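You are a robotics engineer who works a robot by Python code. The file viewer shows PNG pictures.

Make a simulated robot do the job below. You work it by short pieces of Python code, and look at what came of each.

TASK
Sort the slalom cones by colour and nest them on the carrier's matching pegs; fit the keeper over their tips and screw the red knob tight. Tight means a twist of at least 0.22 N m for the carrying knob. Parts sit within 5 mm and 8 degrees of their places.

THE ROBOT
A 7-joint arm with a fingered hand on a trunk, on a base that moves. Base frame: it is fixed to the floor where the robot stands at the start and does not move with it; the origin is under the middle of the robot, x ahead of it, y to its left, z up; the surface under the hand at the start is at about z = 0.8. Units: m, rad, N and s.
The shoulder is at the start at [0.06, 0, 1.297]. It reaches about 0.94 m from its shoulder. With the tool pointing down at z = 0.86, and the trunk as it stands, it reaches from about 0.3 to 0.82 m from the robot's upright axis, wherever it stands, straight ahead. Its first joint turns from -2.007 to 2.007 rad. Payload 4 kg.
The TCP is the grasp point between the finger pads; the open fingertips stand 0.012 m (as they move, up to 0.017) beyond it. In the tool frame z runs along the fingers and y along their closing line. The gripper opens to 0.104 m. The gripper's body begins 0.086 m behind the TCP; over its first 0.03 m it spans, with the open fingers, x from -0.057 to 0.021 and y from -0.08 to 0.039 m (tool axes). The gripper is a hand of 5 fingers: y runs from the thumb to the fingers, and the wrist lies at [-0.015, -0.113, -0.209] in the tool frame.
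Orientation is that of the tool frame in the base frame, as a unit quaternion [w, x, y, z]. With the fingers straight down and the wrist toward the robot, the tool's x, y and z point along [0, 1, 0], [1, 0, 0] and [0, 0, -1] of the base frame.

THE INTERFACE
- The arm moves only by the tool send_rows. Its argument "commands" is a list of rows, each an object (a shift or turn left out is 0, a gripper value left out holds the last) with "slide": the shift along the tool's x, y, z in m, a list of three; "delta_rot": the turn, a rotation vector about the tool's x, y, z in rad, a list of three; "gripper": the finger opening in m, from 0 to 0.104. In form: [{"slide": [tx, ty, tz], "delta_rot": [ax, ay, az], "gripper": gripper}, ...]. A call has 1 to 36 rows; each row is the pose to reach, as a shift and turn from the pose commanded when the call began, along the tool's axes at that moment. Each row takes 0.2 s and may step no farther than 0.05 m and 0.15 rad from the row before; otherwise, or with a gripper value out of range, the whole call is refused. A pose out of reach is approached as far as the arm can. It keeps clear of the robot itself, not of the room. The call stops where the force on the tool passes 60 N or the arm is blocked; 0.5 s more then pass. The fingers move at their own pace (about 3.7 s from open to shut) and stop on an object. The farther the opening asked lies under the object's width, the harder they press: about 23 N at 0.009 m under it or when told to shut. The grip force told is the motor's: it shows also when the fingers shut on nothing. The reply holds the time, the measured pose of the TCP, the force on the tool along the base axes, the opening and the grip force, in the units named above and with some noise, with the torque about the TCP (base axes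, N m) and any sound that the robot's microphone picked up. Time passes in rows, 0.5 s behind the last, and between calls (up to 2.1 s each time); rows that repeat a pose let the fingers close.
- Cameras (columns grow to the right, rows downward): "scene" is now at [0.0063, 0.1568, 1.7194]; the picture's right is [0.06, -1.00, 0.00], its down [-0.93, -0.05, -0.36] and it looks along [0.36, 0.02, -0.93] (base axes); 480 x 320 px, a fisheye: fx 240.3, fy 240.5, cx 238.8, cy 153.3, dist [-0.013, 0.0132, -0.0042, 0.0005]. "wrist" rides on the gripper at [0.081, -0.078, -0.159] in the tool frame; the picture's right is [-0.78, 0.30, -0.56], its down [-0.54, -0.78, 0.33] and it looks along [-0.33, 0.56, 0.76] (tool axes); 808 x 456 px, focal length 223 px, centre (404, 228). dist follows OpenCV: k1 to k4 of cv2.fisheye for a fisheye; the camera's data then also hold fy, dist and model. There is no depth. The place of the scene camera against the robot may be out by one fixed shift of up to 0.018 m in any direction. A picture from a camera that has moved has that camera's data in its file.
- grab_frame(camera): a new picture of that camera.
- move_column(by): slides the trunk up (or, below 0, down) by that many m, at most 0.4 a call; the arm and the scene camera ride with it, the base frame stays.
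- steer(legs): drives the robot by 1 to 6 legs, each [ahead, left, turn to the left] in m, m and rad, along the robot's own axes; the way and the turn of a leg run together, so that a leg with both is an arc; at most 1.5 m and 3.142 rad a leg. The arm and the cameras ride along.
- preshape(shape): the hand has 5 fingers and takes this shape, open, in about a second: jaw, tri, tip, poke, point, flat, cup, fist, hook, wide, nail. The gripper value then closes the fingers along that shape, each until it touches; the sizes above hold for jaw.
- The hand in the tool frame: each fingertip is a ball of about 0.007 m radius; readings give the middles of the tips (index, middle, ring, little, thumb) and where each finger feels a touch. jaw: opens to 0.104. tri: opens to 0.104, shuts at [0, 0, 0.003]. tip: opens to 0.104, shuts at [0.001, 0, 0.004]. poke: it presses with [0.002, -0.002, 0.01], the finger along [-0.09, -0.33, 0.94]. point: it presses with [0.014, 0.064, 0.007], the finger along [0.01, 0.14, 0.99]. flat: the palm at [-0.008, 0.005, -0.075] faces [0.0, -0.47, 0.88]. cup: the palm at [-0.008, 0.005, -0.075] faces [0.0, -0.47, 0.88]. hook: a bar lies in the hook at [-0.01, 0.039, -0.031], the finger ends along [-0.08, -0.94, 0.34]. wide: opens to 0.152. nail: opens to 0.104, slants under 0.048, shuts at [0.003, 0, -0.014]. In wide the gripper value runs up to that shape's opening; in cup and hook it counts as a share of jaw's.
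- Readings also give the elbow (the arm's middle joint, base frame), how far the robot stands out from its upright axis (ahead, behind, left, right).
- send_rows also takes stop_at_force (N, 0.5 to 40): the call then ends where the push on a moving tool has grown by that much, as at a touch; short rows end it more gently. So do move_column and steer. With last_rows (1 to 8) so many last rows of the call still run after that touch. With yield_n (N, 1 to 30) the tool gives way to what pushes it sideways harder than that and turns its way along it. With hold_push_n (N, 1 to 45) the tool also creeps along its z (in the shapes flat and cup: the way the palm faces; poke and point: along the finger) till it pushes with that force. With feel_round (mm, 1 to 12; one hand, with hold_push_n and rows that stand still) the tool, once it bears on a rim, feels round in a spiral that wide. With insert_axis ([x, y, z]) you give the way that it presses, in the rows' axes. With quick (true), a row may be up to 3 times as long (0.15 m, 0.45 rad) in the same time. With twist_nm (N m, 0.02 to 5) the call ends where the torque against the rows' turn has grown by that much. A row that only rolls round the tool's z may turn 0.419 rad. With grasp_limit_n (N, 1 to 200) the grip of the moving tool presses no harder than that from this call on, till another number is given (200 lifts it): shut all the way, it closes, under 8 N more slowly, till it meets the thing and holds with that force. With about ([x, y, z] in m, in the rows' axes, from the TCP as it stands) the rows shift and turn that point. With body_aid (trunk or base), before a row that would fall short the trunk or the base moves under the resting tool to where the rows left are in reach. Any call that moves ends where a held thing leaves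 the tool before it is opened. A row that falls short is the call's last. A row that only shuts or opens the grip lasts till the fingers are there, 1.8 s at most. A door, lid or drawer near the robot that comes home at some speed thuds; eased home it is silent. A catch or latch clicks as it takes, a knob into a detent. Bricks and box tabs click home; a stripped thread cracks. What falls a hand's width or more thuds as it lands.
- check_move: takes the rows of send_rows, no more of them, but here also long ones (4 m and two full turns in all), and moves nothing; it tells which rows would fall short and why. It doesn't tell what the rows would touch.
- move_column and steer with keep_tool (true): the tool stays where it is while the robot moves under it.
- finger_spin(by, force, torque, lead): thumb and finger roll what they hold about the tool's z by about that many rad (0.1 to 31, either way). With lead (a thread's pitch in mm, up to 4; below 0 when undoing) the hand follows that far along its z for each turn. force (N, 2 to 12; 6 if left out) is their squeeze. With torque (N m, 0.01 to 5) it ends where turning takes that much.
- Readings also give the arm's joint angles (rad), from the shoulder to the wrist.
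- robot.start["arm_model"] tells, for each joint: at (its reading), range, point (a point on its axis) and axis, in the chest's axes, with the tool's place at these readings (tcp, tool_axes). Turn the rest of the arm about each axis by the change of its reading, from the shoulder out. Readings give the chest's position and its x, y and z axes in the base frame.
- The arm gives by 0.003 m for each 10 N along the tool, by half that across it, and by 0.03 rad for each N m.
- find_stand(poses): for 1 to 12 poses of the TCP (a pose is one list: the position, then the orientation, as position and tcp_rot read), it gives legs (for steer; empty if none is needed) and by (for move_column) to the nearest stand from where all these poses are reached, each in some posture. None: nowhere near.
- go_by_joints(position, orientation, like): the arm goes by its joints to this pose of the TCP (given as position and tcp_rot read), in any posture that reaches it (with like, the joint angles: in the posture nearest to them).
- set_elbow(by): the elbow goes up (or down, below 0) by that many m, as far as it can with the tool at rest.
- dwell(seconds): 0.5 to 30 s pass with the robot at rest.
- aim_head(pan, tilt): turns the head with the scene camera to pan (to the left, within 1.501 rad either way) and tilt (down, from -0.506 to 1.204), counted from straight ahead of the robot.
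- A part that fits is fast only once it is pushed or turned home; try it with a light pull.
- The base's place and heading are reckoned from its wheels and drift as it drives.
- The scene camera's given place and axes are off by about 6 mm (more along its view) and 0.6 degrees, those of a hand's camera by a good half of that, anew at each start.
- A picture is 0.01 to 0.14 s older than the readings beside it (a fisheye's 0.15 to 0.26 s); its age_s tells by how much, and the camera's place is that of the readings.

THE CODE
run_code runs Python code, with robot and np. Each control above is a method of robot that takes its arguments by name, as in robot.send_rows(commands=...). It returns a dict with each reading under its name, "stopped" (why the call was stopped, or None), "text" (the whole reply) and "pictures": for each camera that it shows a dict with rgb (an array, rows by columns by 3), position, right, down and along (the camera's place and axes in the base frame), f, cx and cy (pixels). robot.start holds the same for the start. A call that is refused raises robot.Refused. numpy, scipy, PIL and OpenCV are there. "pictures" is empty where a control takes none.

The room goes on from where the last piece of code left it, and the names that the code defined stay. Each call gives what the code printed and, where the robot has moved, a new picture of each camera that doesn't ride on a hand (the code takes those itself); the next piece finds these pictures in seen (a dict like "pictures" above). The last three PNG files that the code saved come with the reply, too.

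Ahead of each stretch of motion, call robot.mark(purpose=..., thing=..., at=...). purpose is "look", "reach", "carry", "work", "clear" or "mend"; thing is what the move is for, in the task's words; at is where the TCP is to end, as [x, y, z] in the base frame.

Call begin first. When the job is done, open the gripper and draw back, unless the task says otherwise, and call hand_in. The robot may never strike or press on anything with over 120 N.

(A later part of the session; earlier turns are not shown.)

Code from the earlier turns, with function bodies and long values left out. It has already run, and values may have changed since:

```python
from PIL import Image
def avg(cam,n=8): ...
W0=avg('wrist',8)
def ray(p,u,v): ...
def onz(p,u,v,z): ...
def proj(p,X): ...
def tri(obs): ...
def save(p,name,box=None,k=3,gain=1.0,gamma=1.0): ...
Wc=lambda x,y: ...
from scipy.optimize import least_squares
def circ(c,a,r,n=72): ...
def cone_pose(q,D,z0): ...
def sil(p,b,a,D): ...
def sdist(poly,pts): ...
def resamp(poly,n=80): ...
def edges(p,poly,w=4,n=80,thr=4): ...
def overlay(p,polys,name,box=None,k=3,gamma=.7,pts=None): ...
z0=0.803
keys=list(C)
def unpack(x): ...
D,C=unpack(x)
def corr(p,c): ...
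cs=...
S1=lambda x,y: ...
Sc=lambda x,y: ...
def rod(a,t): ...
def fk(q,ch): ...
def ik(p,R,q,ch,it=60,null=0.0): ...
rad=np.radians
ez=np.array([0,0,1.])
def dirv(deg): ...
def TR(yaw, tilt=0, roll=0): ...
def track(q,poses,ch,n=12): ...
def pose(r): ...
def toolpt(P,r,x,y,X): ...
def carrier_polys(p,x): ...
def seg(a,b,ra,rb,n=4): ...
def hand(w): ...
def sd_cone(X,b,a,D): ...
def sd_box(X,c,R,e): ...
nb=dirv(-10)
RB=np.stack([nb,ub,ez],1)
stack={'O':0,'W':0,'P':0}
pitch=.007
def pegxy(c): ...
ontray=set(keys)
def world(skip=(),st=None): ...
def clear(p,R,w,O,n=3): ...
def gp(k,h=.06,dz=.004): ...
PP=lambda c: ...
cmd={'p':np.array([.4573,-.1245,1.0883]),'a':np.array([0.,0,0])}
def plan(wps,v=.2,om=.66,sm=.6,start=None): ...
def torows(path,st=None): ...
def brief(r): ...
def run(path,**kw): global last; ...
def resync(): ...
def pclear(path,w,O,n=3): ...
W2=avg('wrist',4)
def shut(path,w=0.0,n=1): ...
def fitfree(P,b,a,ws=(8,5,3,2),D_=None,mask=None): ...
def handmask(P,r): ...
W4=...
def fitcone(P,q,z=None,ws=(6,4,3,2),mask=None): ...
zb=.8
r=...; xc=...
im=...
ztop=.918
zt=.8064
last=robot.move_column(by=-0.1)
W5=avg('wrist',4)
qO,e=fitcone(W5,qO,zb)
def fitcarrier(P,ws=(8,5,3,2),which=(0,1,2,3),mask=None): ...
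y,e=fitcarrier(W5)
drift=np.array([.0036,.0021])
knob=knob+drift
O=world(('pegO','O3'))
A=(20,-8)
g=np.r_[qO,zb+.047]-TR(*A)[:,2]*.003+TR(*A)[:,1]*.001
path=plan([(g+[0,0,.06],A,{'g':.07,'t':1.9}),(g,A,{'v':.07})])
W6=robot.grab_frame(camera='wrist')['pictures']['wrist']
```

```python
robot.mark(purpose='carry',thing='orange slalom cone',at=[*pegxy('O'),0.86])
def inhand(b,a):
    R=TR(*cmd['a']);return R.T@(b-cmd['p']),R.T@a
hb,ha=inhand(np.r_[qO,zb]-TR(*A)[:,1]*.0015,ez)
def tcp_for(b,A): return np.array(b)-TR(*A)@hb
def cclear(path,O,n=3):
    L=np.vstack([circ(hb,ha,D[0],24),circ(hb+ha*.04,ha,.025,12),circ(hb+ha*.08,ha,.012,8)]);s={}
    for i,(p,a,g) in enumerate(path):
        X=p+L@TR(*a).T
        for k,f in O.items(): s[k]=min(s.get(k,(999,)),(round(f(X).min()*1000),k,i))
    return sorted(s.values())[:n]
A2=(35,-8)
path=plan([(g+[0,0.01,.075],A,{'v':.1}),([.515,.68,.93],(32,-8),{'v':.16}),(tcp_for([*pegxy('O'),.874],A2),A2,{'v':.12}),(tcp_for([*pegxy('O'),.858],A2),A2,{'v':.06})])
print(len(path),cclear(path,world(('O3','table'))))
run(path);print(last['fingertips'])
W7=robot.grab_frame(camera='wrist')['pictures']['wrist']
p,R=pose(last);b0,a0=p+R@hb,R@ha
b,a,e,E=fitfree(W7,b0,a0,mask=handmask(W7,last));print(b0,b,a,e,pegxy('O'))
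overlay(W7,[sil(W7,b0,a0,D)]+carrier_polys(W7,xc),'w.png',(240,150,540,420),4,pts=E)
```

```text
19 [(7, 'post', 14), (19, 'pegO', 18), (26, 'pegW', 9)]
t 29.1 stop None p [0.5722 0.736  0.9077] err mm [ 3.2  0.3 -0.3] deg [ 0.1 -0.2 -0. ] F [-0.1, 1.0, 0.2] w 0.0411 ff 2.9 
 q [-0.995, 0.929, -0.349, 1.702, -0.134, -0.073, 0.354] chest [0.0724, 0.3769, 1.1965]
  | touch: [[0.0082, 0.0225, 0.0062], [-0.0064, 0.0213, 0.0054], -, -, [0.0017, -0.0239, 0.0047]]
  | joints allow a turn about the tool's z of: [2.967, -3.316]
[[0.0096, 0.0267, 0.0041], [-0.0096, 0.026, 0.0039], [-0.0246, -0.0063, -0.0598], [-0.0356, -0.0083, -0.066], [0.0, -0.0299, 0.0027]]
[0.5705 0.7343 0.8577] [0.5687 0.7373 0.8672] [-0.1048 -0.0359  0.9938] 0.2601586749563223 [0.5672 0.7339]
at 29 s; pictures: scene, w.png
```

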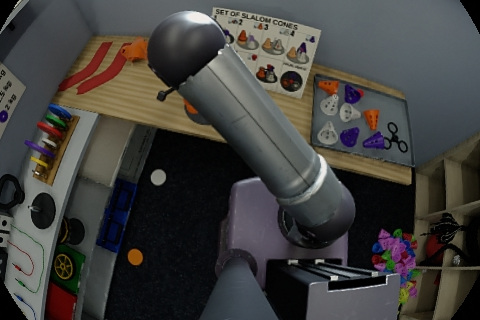

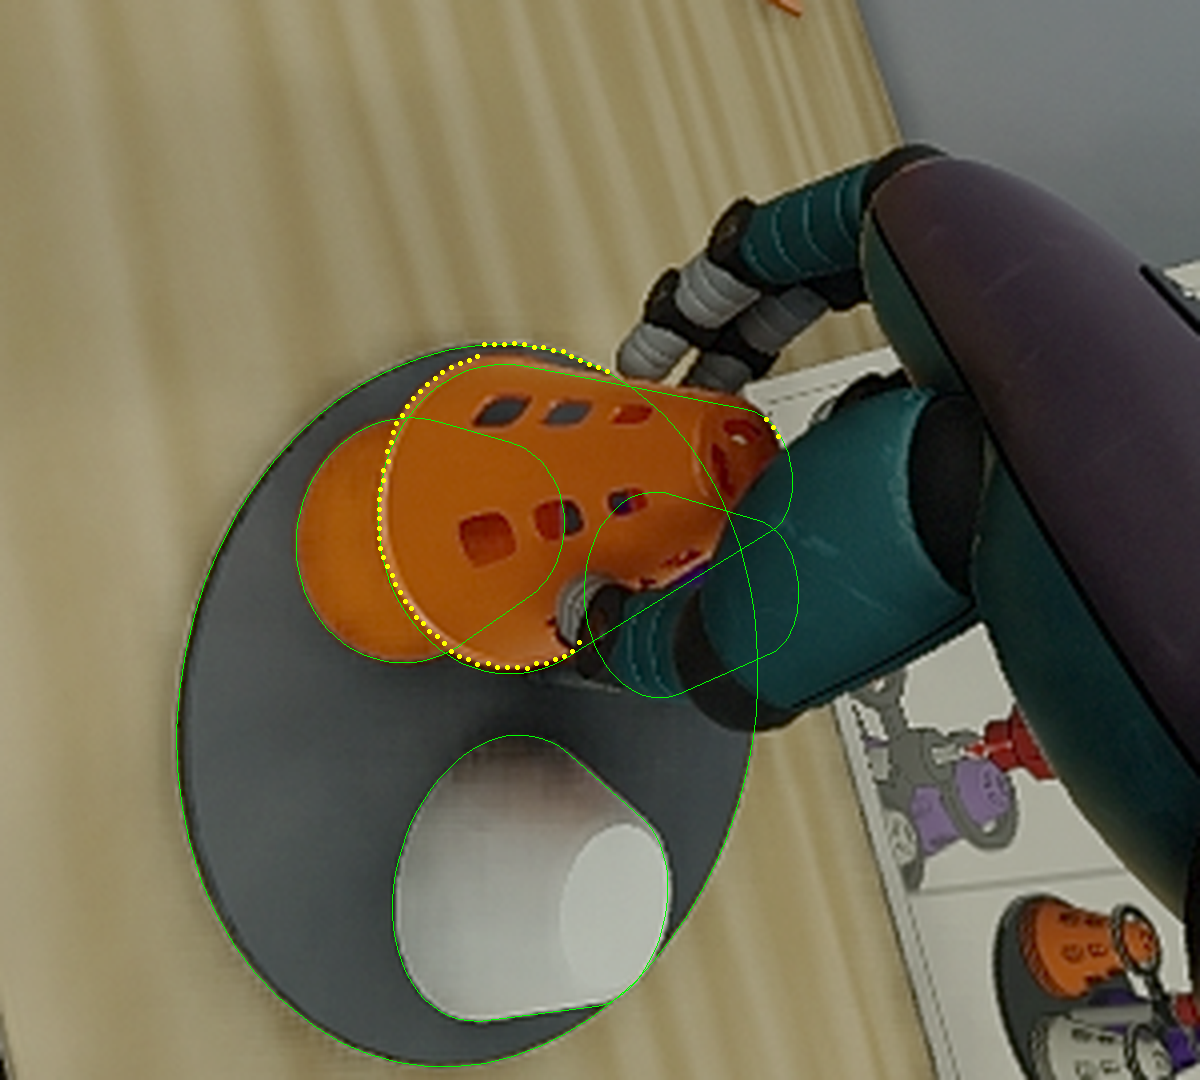

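```python
def run(path,**kw):
    global last
    last=robot.send_rows(commands=torows(path),**kw)
    if last['stopped'] is None: cmd['p'],cmd['a']=path[-1][0].copy(),path[-1][1].copy()
    else: resync()
    brief(last);cmd['p']=pose(last)[0];return last
cmd['p']=pose(last)[0]
run(plan([(tcp_for([*(pegxy('O')-[.001,.0005]),.812],A2),A2)],v=.06,sm=.4))
robot.mark(purpose='clear',thing='orange slalom cone',at=[*pegxy('O'),0.96])
run(shut([],.064))
stack['O']=1; ontray.discard('O3')
W8=avg('wrist',3)
overlay(W8,[sil(W8,np.r_[pegxy('O'),zt],ez,D)],'w.png',(240,150,540,420),4)
def chest(): return np.array(last['chest position']),np.array(last['chest axes']).T
# plan O2
for h in (.047,.052):
  for t in (-25,-32,-38):
    A=(np.degrees(C['O2'][2])+270,t);g=gp('O2',h,.001)-TR(*A)[:,2]*.003
    print(h,t,clear(g,TR(*A),.07,world(),4))
```

```text
t 30.7 stop None p [0.5655 0.7344 0.8637] err mm [-2.5 -0.8  1.7] deg [ 0.1 -0.2  0.1] F [0.2, -0.5, 0.3] w 0.0411 ff 3.1 
 q [-1.016, 1.044, -0.365, 1.682, -0.096, -0.157, 0.37] chest [0.0725, 0.377, 1.1964]
  | touch: [[0.0077, 0.0221, 0.0063], [-0.0064, 0.0217, 0.0042], -, -, [0.001, -0.0242, 0.0051]]
  | joints allow a turn about the tool's z of: [2.967, -3.316]
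t 31.8 stop None p [0.5655 0.7343 0.8638] err mm [ 0.  -0.1  0.1] deg [ 0.2 -0.2  0.1] F [-0.5, 0.4, 0.1] w 0.0644 ff 0.1 
 q [-1.016, 1.042, -0.365, 1.682, -0.094, -0.157, 0.37] chest [0.0724, 0.377, 1.1965]
  | mean force: [0.24, 0.34, 0.16]
  | joints allow a turn about the tool's z of: [2.967, -3.316]
0.047 -25 [(9, 'fing', 'O2'), (10, 'curl', 'O2'), (12, 'fing', 'table'), (20, 'fing', 'W2')]
0.047 -32 [(9, 'fing', 'O2'), (11, 'fing', 'table'), (14, 'curl', 'O2'), (20, 'fing', 'W2')]
0.047 -38 [(9, 'fing', 'O2'), (10, 'fing', 'table'), (12, 'palm', 'P2'), (15, 'fing', 'P2')]
0.052 -25 [(10, 'fing', 'O2'), (10, 'fing', 'table'), (11, 'curl', 'O2'), (23, 'fing', 'W2')]
0.052 -32 [(9, 'fing', 'table'), (10, 'fing', 'O2'), (15, 'curl', 'O2'), (17, 'palm', 'P2')]
0.052 -38 [(9, 'fing', 'table'), (9, 'palm', 'P2'), (10, 'fing', 'O2'), (11, 'fing', 'P2')]
at 32 s; pictures: scene, w.png
```

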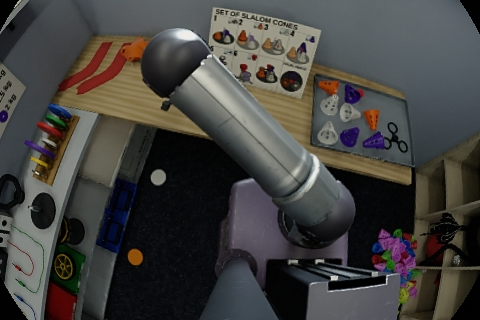

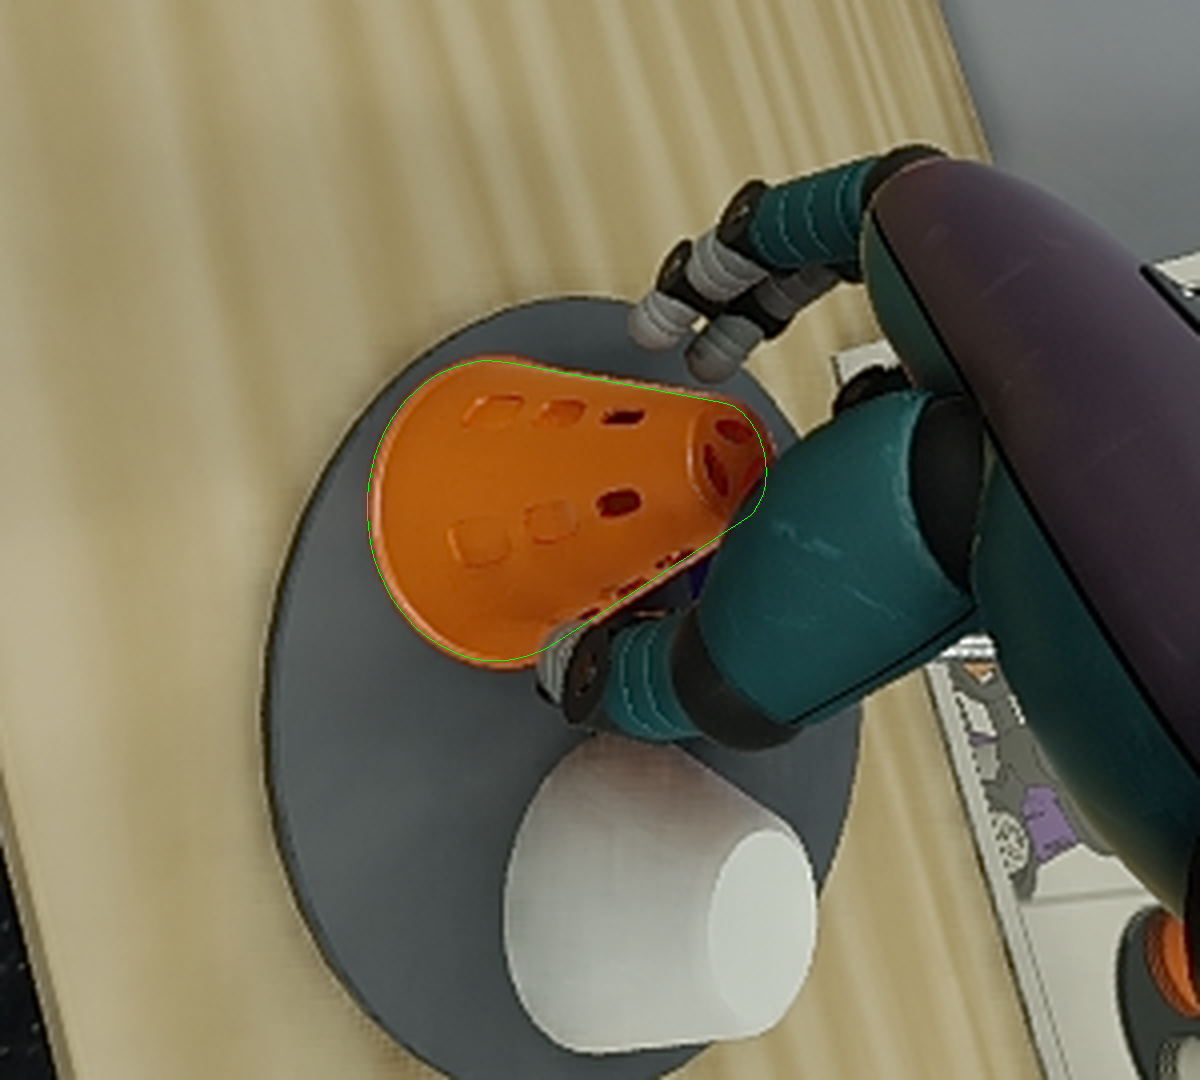

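```python
def grasp_lying(k,t,h=.048,flip=False,turn=0,dz=.001):
    y=(np.degrees(C[k][2])-90+(180 if flip else 0)+180)%360-180+turn
    A=(y,t,0);return gp(k,h,dz)-TR(*A)[:,2]*.0035+TR(*A)[:,1]*.001,A
g,A=grasp_lying('O2',-33)
b,a=cone_pose(C['O2'],D,z0);hb,ha=TR(*A).T@(b-g),TR(*A).T@a
A2=(-108,75.3,0);print(g,A,TR(*A2)@ha)
p1=plan([(cmd['p']+[0,0,.10],cmd['a'],{'v':.12,'g':.074}),([.55,.25,1.0],(65,-22)),(g+[-.02,0,.12],A),(g+[-.01,0,.06],A,{'v':.1})])
st={'p':g,'a':np.array(A)}
p2=plan([(g+[-.005,0,.07],A,{'v':.1}),([.55,.2,.99],(35,-5)),([.55,.48,.99],(-40,35)),(tcp_for([.52,.70,.925],A2),(-98,70)),(tcp_for([*pegxy('O'),.912],A2),A2,{'v':.1}),(tcp_for([*pegxy('O'),.895],A2),A2,{'v':.06})],start=st,om=.7)
p3=[(tcp_for([*pegxy('O'),.82],A2),np.array(A2),None)]
print(len(p1),len(p2),pclear(p1,.074,world()),pclear(p2+p3,.062,world(('O2','pegO'))),cclear(p2,world(('O2','table'))))
allp=p1[3::3]+[(g,np.array(A),None)]+p2[1::2]+p3
print(len(allp));print(robot.check_move(commands=torows(allp))['text'])
def qtrack(path,q=None,null=.1,show=3):
    q=np.array(last['joint angles']) if q is None else q
    for i,(p,a,_) in enumerate(path):
        q,e=ik(p,TR(*a),q,chest(),null=null)
        if i%show==0 or i==len(path)-1: print(i,np.round(q,2),round(e,3))
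    return q
qtrack(p1+p2+p3,show=5)
```

```text
[ 0.5582 -0.0129  0.8282] (np.float64(97.81834567445725), -33, 0) [-0.0002  0.0001  1.    ]
29 39 [(16, 'fing', 'pegO', 0), (18, 'curl', 'post', 0), (39, 'fing', 'O2', 28)] [(14, 'fing', 'table', 0), (22, 'fing', 'P2', 0), (22, 'fing', 'post', 39)] [(12, 'post', 35), (16, 'P2', 1), (18, 'W2', 0)]
30
every row is in reach
fingertips at the last pose, as now bent (base frame): [[0.557, 0.695, 0.875], [0.553, 0.697, 0.858], [0.508, 0.76, 0.857], [0.499, 0.764, 0.848], [0.578, 0.771, 0.867]]
0 [-1.01  1.03 -0.36  1.68 -0.1  -0.14  0.36] 0.0
5 [-0.94  0.76 -0.31  1.8  -0.19 -0.03  0.29] 0.0
10 [-0.25  0.53 -0.    2.14 -0.73 -0.26  0.1 ] 0.0
15 [ 0.4   0.51  0.01  2.13 -1.68 -0.6   0.28] 0.0
20 [ 0.68  0.82 -0.24  1.66 -2.06 -1.17  0.01] 0.0
25 [ 0.84  1.27 -0.36  0.97 -2.12 -1.59 -0.15] 0.0
30 [ 0.82  1.47 -0.43  0.82 -2.01 -1.57 -0.17] 0.0
35 [ 0.65  1.15 -0.51  1.28 -1.92 -1.43 -0.04] 0.0
40 [ 0.27  0.81 -0.6   1.8  -1.73 -1.07  0.54] 0.0
45 [-0.04  0.62 -0.6   2.08 -1.49 -0.76  1.16] 0.0
50 [-0.39  0.55 -0.49  2.33 -0.57 -0.56  1.24] 0.0
55 [-1.2   0.79 -0.55  2.3   0.97 -0.58  1.16] 0.0
60 [-1.28  1.08 -0.2   1.63  2.1  -1.25  0.81] 0.0
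65 [-1.13  1.45 -0.08  0.92  2.15 -1.72  0.72] 0.0
68 [-1.1   1.69 -0.03  0.67  2.11 -1.75  0.73] 0.0
at 32 s; pictures: scene
```

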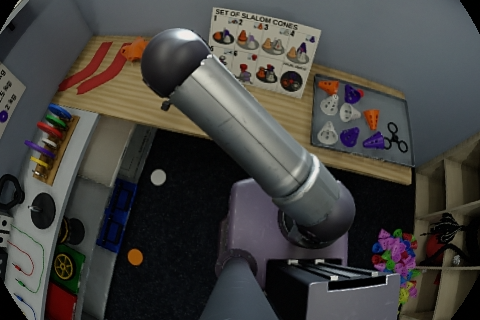

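```python
robot.mark(purpose='reach',thing='orange slalom cone',at=g.tolist())
run(p1)
W9=avg('wrist',3)
q,e=fitcone(W9,C['O2'],mask=handmask(W9,last));print(q,q-C['O2'],e)
overlay(W9,[sil(W9,*cone_pose(C[k],D,z0),D) for k in ('P2','P1','W2')]+[sil(W9,*cone_pose(q,D,z0),D)],'w.png',None,2)
```

```text
t 38.6 stop None p [ 0.5462 -0.0146  0.8865] err mm [-2.  -1.7 -1.7] deg [ 0.2 -0.  -0.2] F [-0.7, 0.2, -0.3] w 0.075 ff 0.1 
 q [0.864, 1.323, -0.314, 0.948, -2.14, -1.541, -0.159] chest [0.0736, 0.3729, 1.1978]
  | joints allow a turn about the tool's z of: [6.283, -2.967]
[ 0.608  -0.0051 -3.0085] [ 0.0026  0.0023 -0.0034] 0.24236329352400454
at 39 s; pictures: scene, w.png
```

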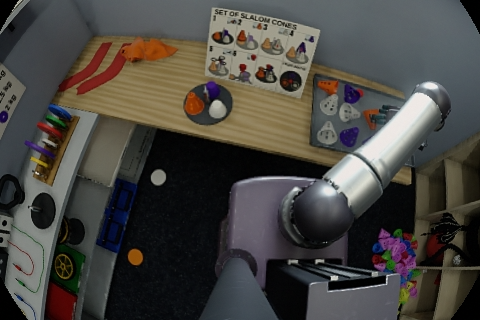

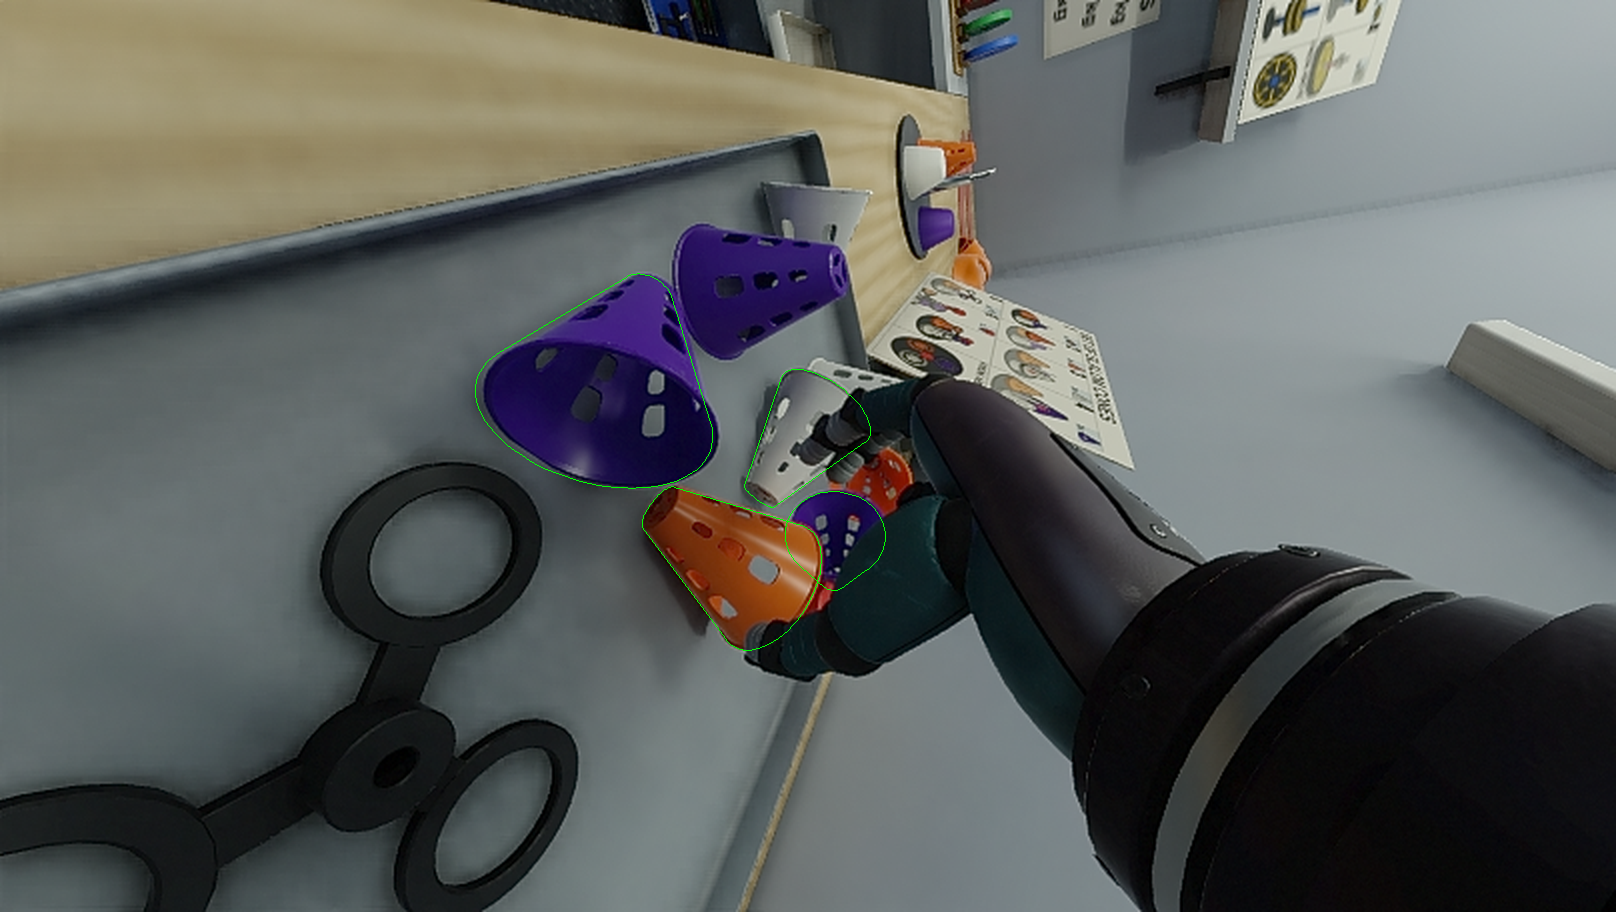

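```python
C['O2']=q
g,A=grasp_lying('O2',-33)
run(shut(plan([(g,A)],v=.08,sm=.4),0.0,2),grasp_limit_n=3);print(last['fingertips'])
def seecone(b0,a0,name='w.png',ws=(5,3,2,1.5),extra=[],box=(240,150,540,420)):
    P=robot.grab_frame(camera='wrist')['pictures']['wrist']
    b,a,e,E=fitfree(P,b0,a0,ws=ws,mask=handmask(P,last));print('exp',b0,a0,'fit',b,a,round(e,2),'deg',round(np.degrees(np.arccos(min(1,a@a0))),1))
    overlay(P,[sil(P,b0,a0,D)]+[f(P) for f in extra],name,box,4,pts=E);return b,a,P
b,a,W10=seecone(*cone_pose(C['O2'],D,z0))
```

```text
t 42.5 stop None p [ 0.5612 -0.0104  0.8291] err mm [0.4 0.  0.9] deg [ 0.2 -0.  -0. ] F [-1.0, -0.1, 0.1] w 0.0422 ff 2.9 
 q [0.859, 1.47, -0.304, 0.824, -2.108, -1.499, -0.15] chest [0.0736, 0.3728, 1.1978]
  | mean force: [-0.24, -0.04, 0.13]
  | touch: [[0.007, 0.0173, 0.0053], [-0.0101, 0.0217, 0.0043], -, -, [-0.0018, -0.0281, 0.0031]]
  | joints allow a turn about the tool's z of: [3.665, -2.967]
[[0.0093, 0.0218, 0.0043], [-0.0089, 0.028, 0.0024], [-0.0253, -0.0068, -0.0597], [-0.0362, -0.0076, -0.0659], [-0.0004, -0.0339, 0.003]]
exp [ 0.608  -0.0051  0.8393] [-0.9411 -0.126  -0.3138] fit [ 0.6087 -0.0074  0.8378] [-0.9484 -0.1305 -0.2889] 0.15 deg 1.5
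at 43 s; pictures: scene, w.png
```

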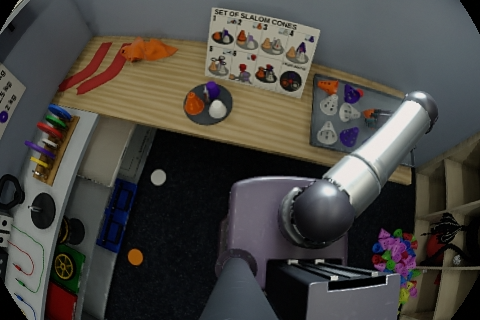

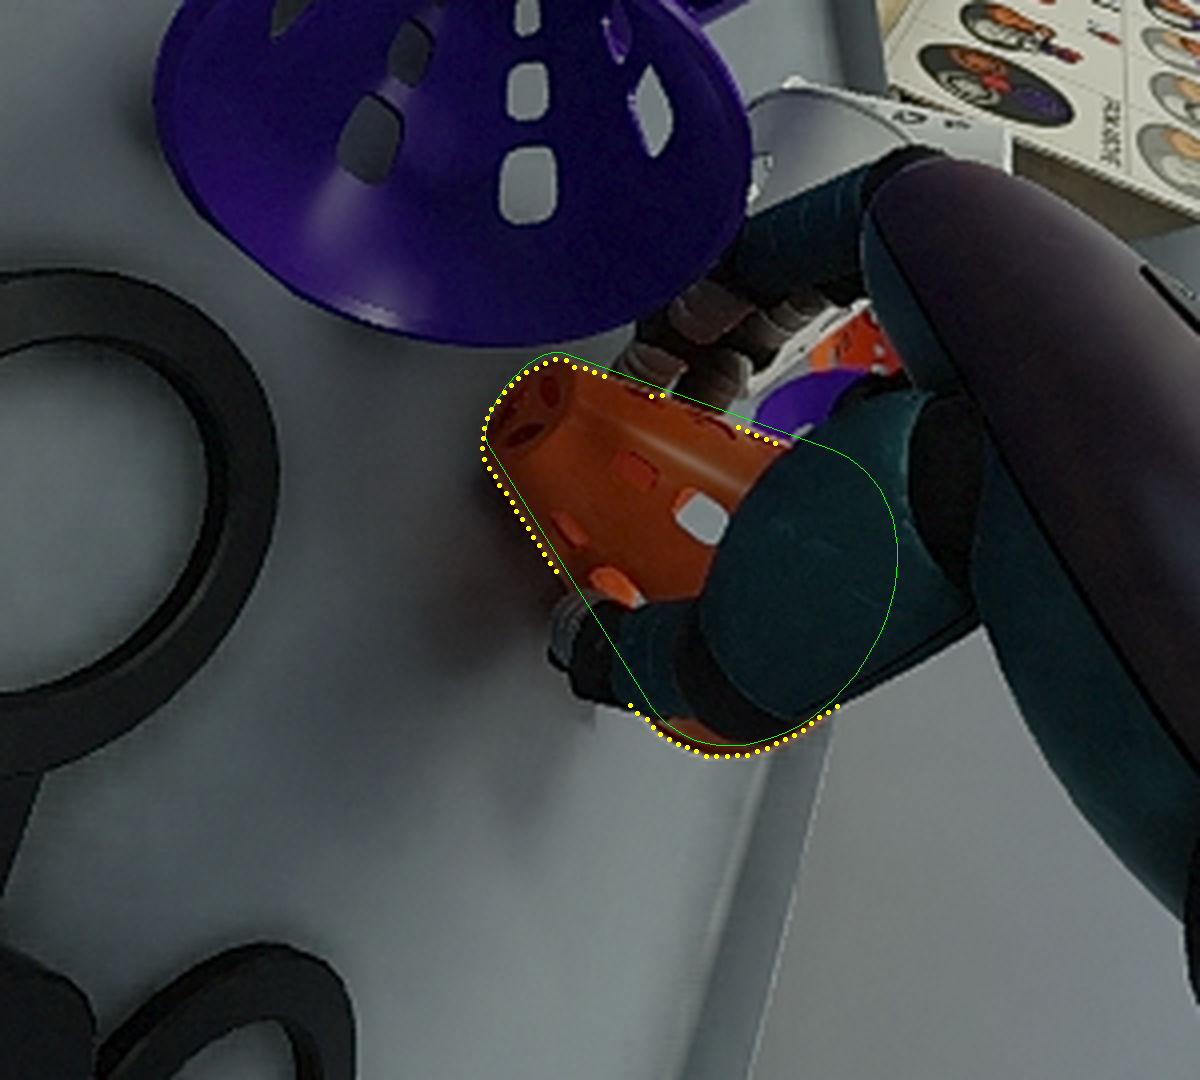

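```python
robot.mark(purpose='carry',thing='orange slalom cone',at=[*pegxy('O'),0.87])
hb,ha=inhand(b,a)
def upright(yaw,t0=60):
    r=least_squares(lambda x:(TR(yaw,*x)@ha)[:2],[t0,0]).x;return (yaw,*r)
A2=upright(-106);print(A2)
p2=plan([(g+[-.005,0,.07],(95,-31),{'v':.12}),([.55,.2,.98],(35,-3)),([.55,.48,.98],(-38,36)),(tcp_for([.52,.70,.92],A2),(-96,71)),(tcp_for([*pegxy('O'),.903],A2),A2,{'v':.1})],om=.72)
print(len(p2),pclear(p2,.045,world(('O2','table'))),cclear(p2,world(('O2','table'))))
run(p2);print(last['fingertips'])
ontray.discard('O2')
p,R=pose(last)
b,a,W11=seecone(p+R@hb,R@ha,extra=[lambda P:sil(P,np.r_[pegxy('O'),zt],ez,D)],box=(240,150,600,456))
```

```text
(-106, np.float64(73.78998588942247), np.float64(0.7167309683407277))
35 [(26, 'fing', 'P2', 0), (26, 'fing', 'W2', 0), (35, 'fing', 'post', 34)] [(12, 'post', 32), (19, 'P2', 1), (19, 'W2', 0)]
t 50.0 stop None p [0.5627 0.7344 0.9516] err mm [1.6 2.4 0.6] deg [ 0.1  0.  -0.2] F [0.3, 0.0, -0.1] w 0.0412 ff 3.1 
 q [-1.107, 1.41, -0.017, 0.983, 2.087, -1.695, 0.737] chest [0.0718, 0.3771, 1.1973]
  | touch: [[0.0066, 0.0166, 0.0053], [-0.0108, 0.0219, 0.0049], -, -, [-0.0021, -0.028, 0.0046]]
  | joints allow a turn about the tool's z of: [2.618, -6.283]
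[[0.0093, 0.0218, 0.0043], [-0.0094, 0.0272, 0.0035], [-0.0255, -0.0058, -0.0614], [-0.0375, -0.0067, -0.0657], [-0.0004, -0.0339, 0.003]]
exp [0.5687 0.7364 0.9036] [ 0.0008 -0.0012  1.    ] fit [0.5699 0.7383 0.9065] [-0.0677  0.0286  0.9973] 0.26 deg 4.3
at 50 s; pictures: scene, w.png
```

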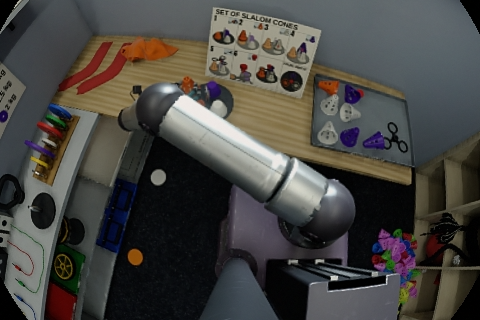

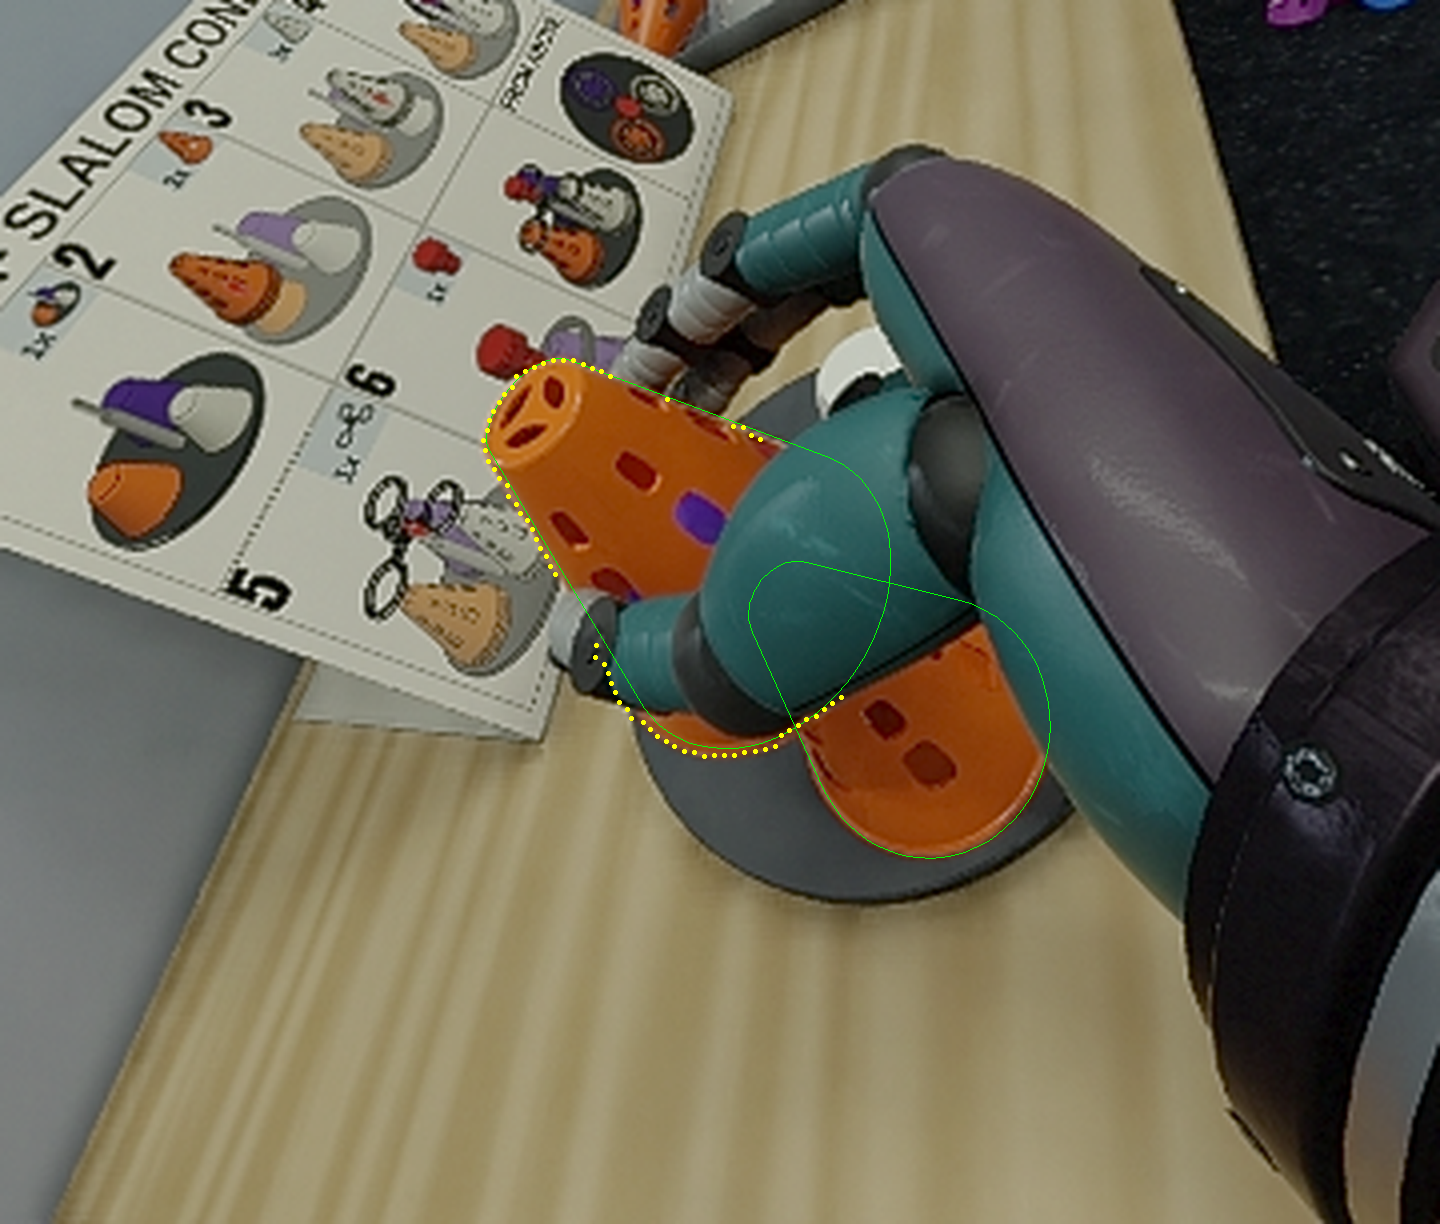

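```python
path=plan([(tcp_for([*(pegxy('O')-[0,.001]),.821],A2),A2)],v=.075,sm=.5)
cl=pclear(path,.064,world(('pegO',)));print(cl);assert cl[0][0]>5
run(path)
robot.mark(purpose='clear',thing='orange slalom cone',at=[*pegxy('O'),0.96])
run(shut([],.062)); stack['O']=2
W12=avg('wrist',3);S12=avg('scene',4)
overlay(W12,[sil(W12,np.r_[pegxy('O'),zt+.007],ez,D)],'w.png',(240,150,600,456),4)
# tray rim, sheet and wall from the pictures so far
for nm,o in {'near-left corner':[(W4,582/2,796/2),(W5,694/2,893/2),(W9,815/2,132/2)],'sheet BR':[(W4,700/2,574/2),(W5,792/2,627/2),(W9,868/2,352/2)],'sheet TL':[(W4,808/2,4/2),(W5,966/2,14/2)],'sheet BL':[(W4,479/2,178/2),(W5,580/2,208/2),(W11,240+543/4,150+742/4)]}.items():
    X,e=tri(o);print(nm,X,RB.T@X,e)
for z in (.818,.822,.826): print(z,[np.round(RB.T@(onz(*Wc(x,y),z)+[*drift,0]),4) for x,y in ((300,237),(700,97),(900,97),(1300,450),(400,762))],np.round(RB.T@(onz(W2,420/2,115/2,z)+[*drift,0]),4))
overlay(W0,[],'s.png',(200,60,340,190),10)
```

```text
[(20, 'fing', 'post', 4), (29, 'fing', 'pegW', 7), (71, 'curl', 'post', 1)]
t 52.8 stop None p [0.5618 0.731  0.8683] err mm [ 0.7  0.  -0.7] deg [-0.1  0.2  0. ] F [-0.5, -0.2, -0.5] w 0.0412 ff 3.1 
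 q [-1.105, 1.625, -0.019, 0.799, 2.093, -1.679, 0.764] chest [0.0718, 0.3771, 1.1973]
  | touch: [[0.0072, 0.0168, 0.0057], [-0.009, 0.0222, 0.0051], -, -, [-0.0014, -0.0278, 0.0039]]
  | joints allow a turn about the tool's z of: [1.745, -6.283]
t 54.1 stop None p [0.5619 0.731  0.8683] err mm [0.1 0.  0. ] deg [ 0.1  0.1 -0. ] F [-0.5, -0.2, -0.5] w 0.0645 ff 0.0 
 q [-1.105, 1.625, -0.019, 0.799, 2.093, -1.679, 0.764] chest [0.0718, 0.3771, 1.1973]
  | mean force: [-0.1, 0.02, -0.01]
  | joints allow a turn about the tool's z of: [1.745, -6.283]
near-left corner [0.4377 0.2856 0.8194] [0.3814 0.3573 0.8194] [array([-1. , -1.1]), array([1.2, 1.5]), array([-0.3,  0.3])]
sheet BR [0.6453 0.307  0.8082] [0.5822 0.4144 0.8082] [array([ 0.3, -0.3]), array([0.2, 0.1]), array([-0.4, -0.4])]
sheet TL [0.8755 0.687  1.0631] [0.7429 0.8286 1.0631] [array([ 0. , -0.1]), array([-0. ,  0.1])]
sheet BL [0.7306 0.7169 0.8012] [0.595  0.8329 0.8012] [array([0.5, 0.2]), array([-0.5, -0.4]), array([ 0.1, -0.1])]
0.818 [array([0.4984, 0.3601, 0.818 ]), array([0.6534, 0.3678, 0.818 ]), array([0.7347, 0.3396, 0.818 ]), array([0.7467, 0.0747, 0.818 ]), array([0.3874, 0.1941, 0.818 ])] [0.7443 0.1529 0.818 ]
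0.822 [array([0.4974, 0.3569, 0.822 ]), array([0.6509, 0.3646, 0.822 ]), array([0.7314, 0.3367, 0.822 ]), array([0.7434, 0.0743, 0.822 ]), array([0.3874, 0.1926, 0.822 ])] [0.7414 0.1514 0.822 ]
0.826 [array([0.4963, 0.3538, 0.826 ]), array([0.6484, 0.3614, 0.826 ]), array([0.7281, 0.3338, 0.826 ]), array([0.74  , 0.0738, 0.826 ]), array([0.3874, 0.191 , 0.826 ])] [0.7385 0.1499 0.826 ]
at 54 s; pictures: scene, w.png, s.png
```

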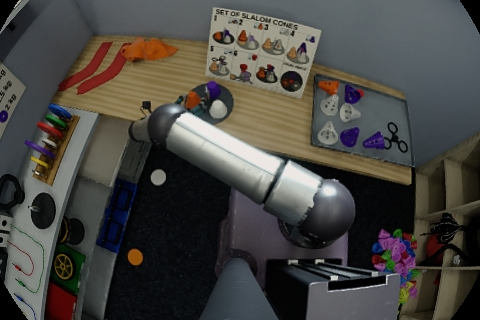

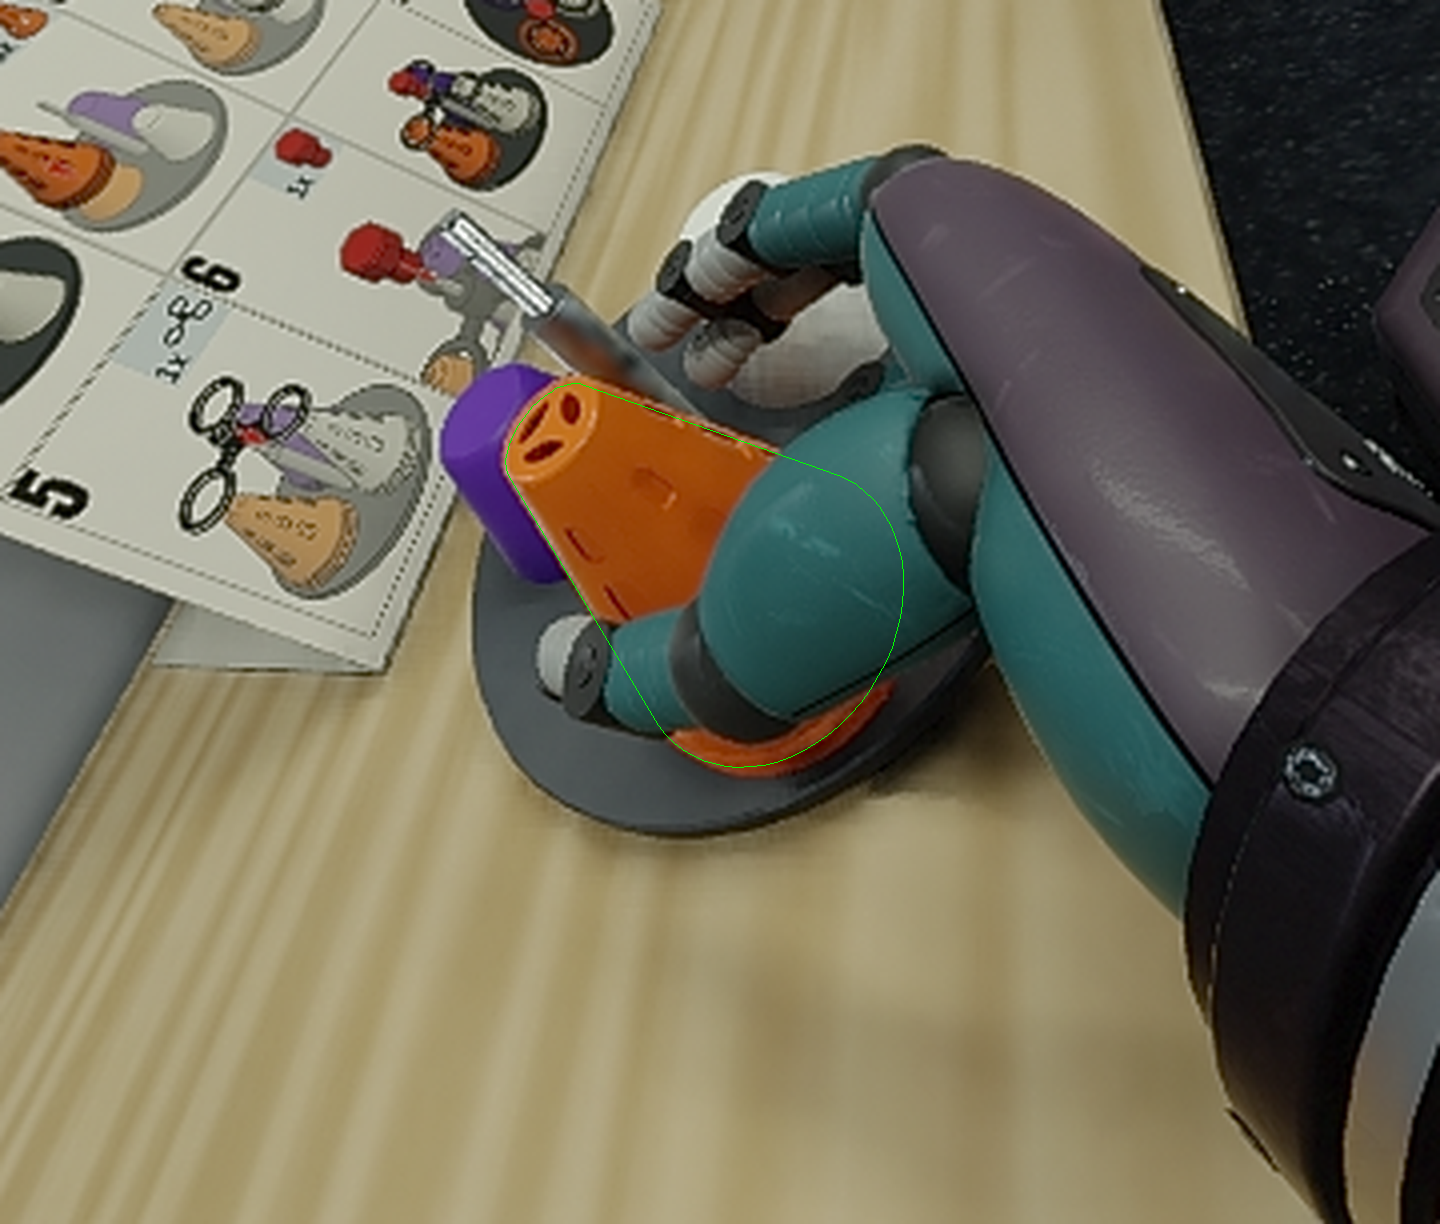

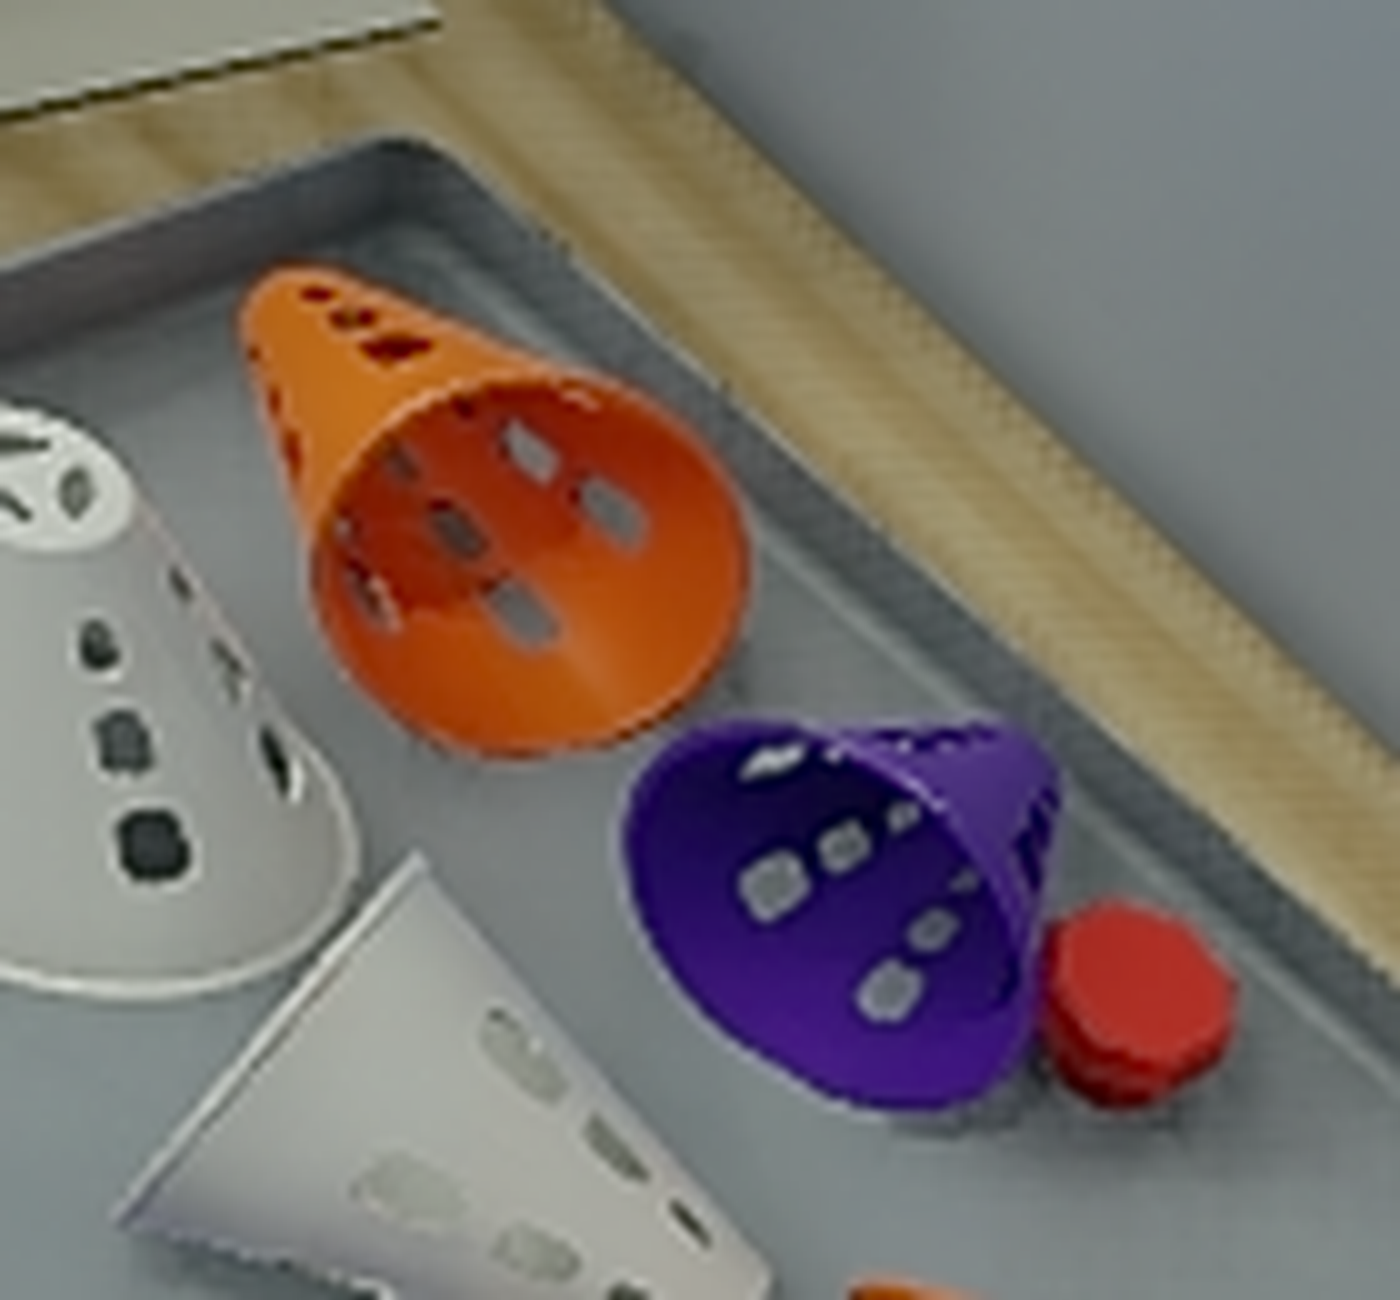

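```python
RT=np.stack([dirv(-7.3),dirv(82.7),ez],1)
print([np.round(RT.T@(onz(*Wc(x,y),.821)+[*drift,0]),4) for x,y in ((300,237),(700,97),(900,97),(1300,450),(400,762),(1100,1155),(1400,970))])
def world(skip=(),st=None):
    st=st or stack;O={}
    O['table']=lambda X:sd_box(X,RB@[.565,.7,.783],RB,[.24,.85,.02])
    O['wall']=lambda X:.805-X@nb
    Rs=rod(ez,rad(-1.8))@RB@rod([0,1,0],np.arctan2(.148,.262));O['sheet']=lambda X:sd_box(X,RB@[.662,.621,.932],Rs,[.003,.212,.152])
    O['rim']=lambda X:np.min([sd_box(X,RT@c,RT,e) for c,e in (([.398,.08,.811],[.002,.255,.011]),([.745,.08,.811],[.002,.255,.011]),([.572,.332,.811],[.175,.002,.011]),([.572,-.172,.811],[.175,.002,.011]))],0)
    for k in ontray: O[k]=lambda X,k=k:sd_cone(X,*cone_pose(C[k],D,z0),D)
    O['knob']=lambda X:sd_cone(X,np.r_[knob,z0],ez,[.02,.02,.032])
    O['post']=lambda X:sd_cone(X,np.r_[xc[:2],.8],ez,[.009,.006,ztop-.8])
    for c in 'OWP': O['peg'+c]=lambda X,c=c:sd_cone(X,np.r_[pegxy(c),zt+pitch*max(st[c]-1,0)],ez,D if st[c] else [.035,.021,.046])
    return {k:v for k,v in O.items() if k not in skip}
for t in (-10,-15,-20,-24):
    for ro in (0,-6,-12):
        g,A=grasp_lying('O1',t,h=.052);print(t,ro,clear(g,TR(A[0],t,ro),.066,world(),5))
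u,v=proj(corr(S12,cs),W12['position'])[0];print(u,v,np.linalg.norm(W12['position']-S12['position']))
overlay(corr(S12,cs),[proj(corr(S12,cs),circ(W12['position']-.012*W12['along'],W12['position']-S12['position'],.033))],'s.png',(110,80,240,160),10)
```

```text
[array([0.5139, 0.3339, 0.821 ]), array([0.668 , 0.3343, 0.821 ]), array([0.7473, 0.3025, 0.821 ]), array([0.7469, 0.0393, 0.821 ]), array([0.3961, 0.1745, 0.821 ]), array([ 0.3985, -0.09  ,  0.821 ]), array([ 0.5291, -0.17  ,  0.821 ])]
-10 0 [(2, 'curl', 'O1'), (8, 'fing', 'rim'), (9, 'fing', 'O1'), (11, 'cam', 'sheet'), (13, 'fing', 'table')]
-10 -6 [(2, 'curl', 'O1'), (8, 'fing', 'rim'), (9, 'fing', 'O1'), (10, 'fing', 'table'), (21, 'cam', 'sheet')]
-10 -12 [(2, 'curl', 'O1'), (6, 'fing', 'table'), (9, 'fing', 'O1'), (10, 'fing', 'rim'), (28, 'fing', 'W3')]
-15 0 [(2, 'cam', 'sheet'), (6, 'curl', 'O1'), (8, 'fing', 'rim'), (9, 'fing', 'O1'), (12, 'fing', 'table')]
-15 -6 [(6, 'curl', 'O1'), (8, 'fing', 'rim'), (9, 'fing', 'O1'), (10, 'fing', 'table'), (13, 'cam', 'sheet')]
-15 -12 [(6, 'curl', 'O1'), (6, 'fing', 'table'), (9, 'fing', 'O1'), (10, 'fing', 'rim'), (21, 'cam', 'sheet')]
-20 0 [(-6, 'cam', 'sheet'), (7, 'fing', 'rim'), (9, 'curl', 'O1'), (9, 'fing', 'O1'), (10, 'wrist', 'sheet')]
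-20 -6 [(4, 'cam', 'sheet'), (8, 'fing', 'rim'), (9, 'curl', 'O1'), (10, 'fing', 'O1'), (11, 'fing', 'table')]
-20 -12 [(7, 'fing', 'table'), (9, 'curl', 'O1'), (9, 'fing', 'O1'), (9, 'fing', 'rim'), (13, 'cam', 'sheet')]
-24 0 [(-13, 'cam', 'sheet'), (1, 'wrist', 'sheet'), (7, 'fing', 'rim'), (9, 'fing', 'O1'), (11, 'fing', 'table')]
-24 -6 [(-3, 'cam', 'sheet'), (7, 'wrist', 'sheet'), (8, 'fing', 'rim'), (9, 'fing', 'O1'), (11, 'fing', 'table')]
-24 -12 [(7, 'cam', 'sheet'), (7, 'fing', 'table'), (8, 'fing', 'rim'), (9, 'fing', 'O1'), (12, 'curl', 'O1')]
149.50623801208417 102.97686729912962 0.7953962031591552
at 54 s; pictures: s.png
```

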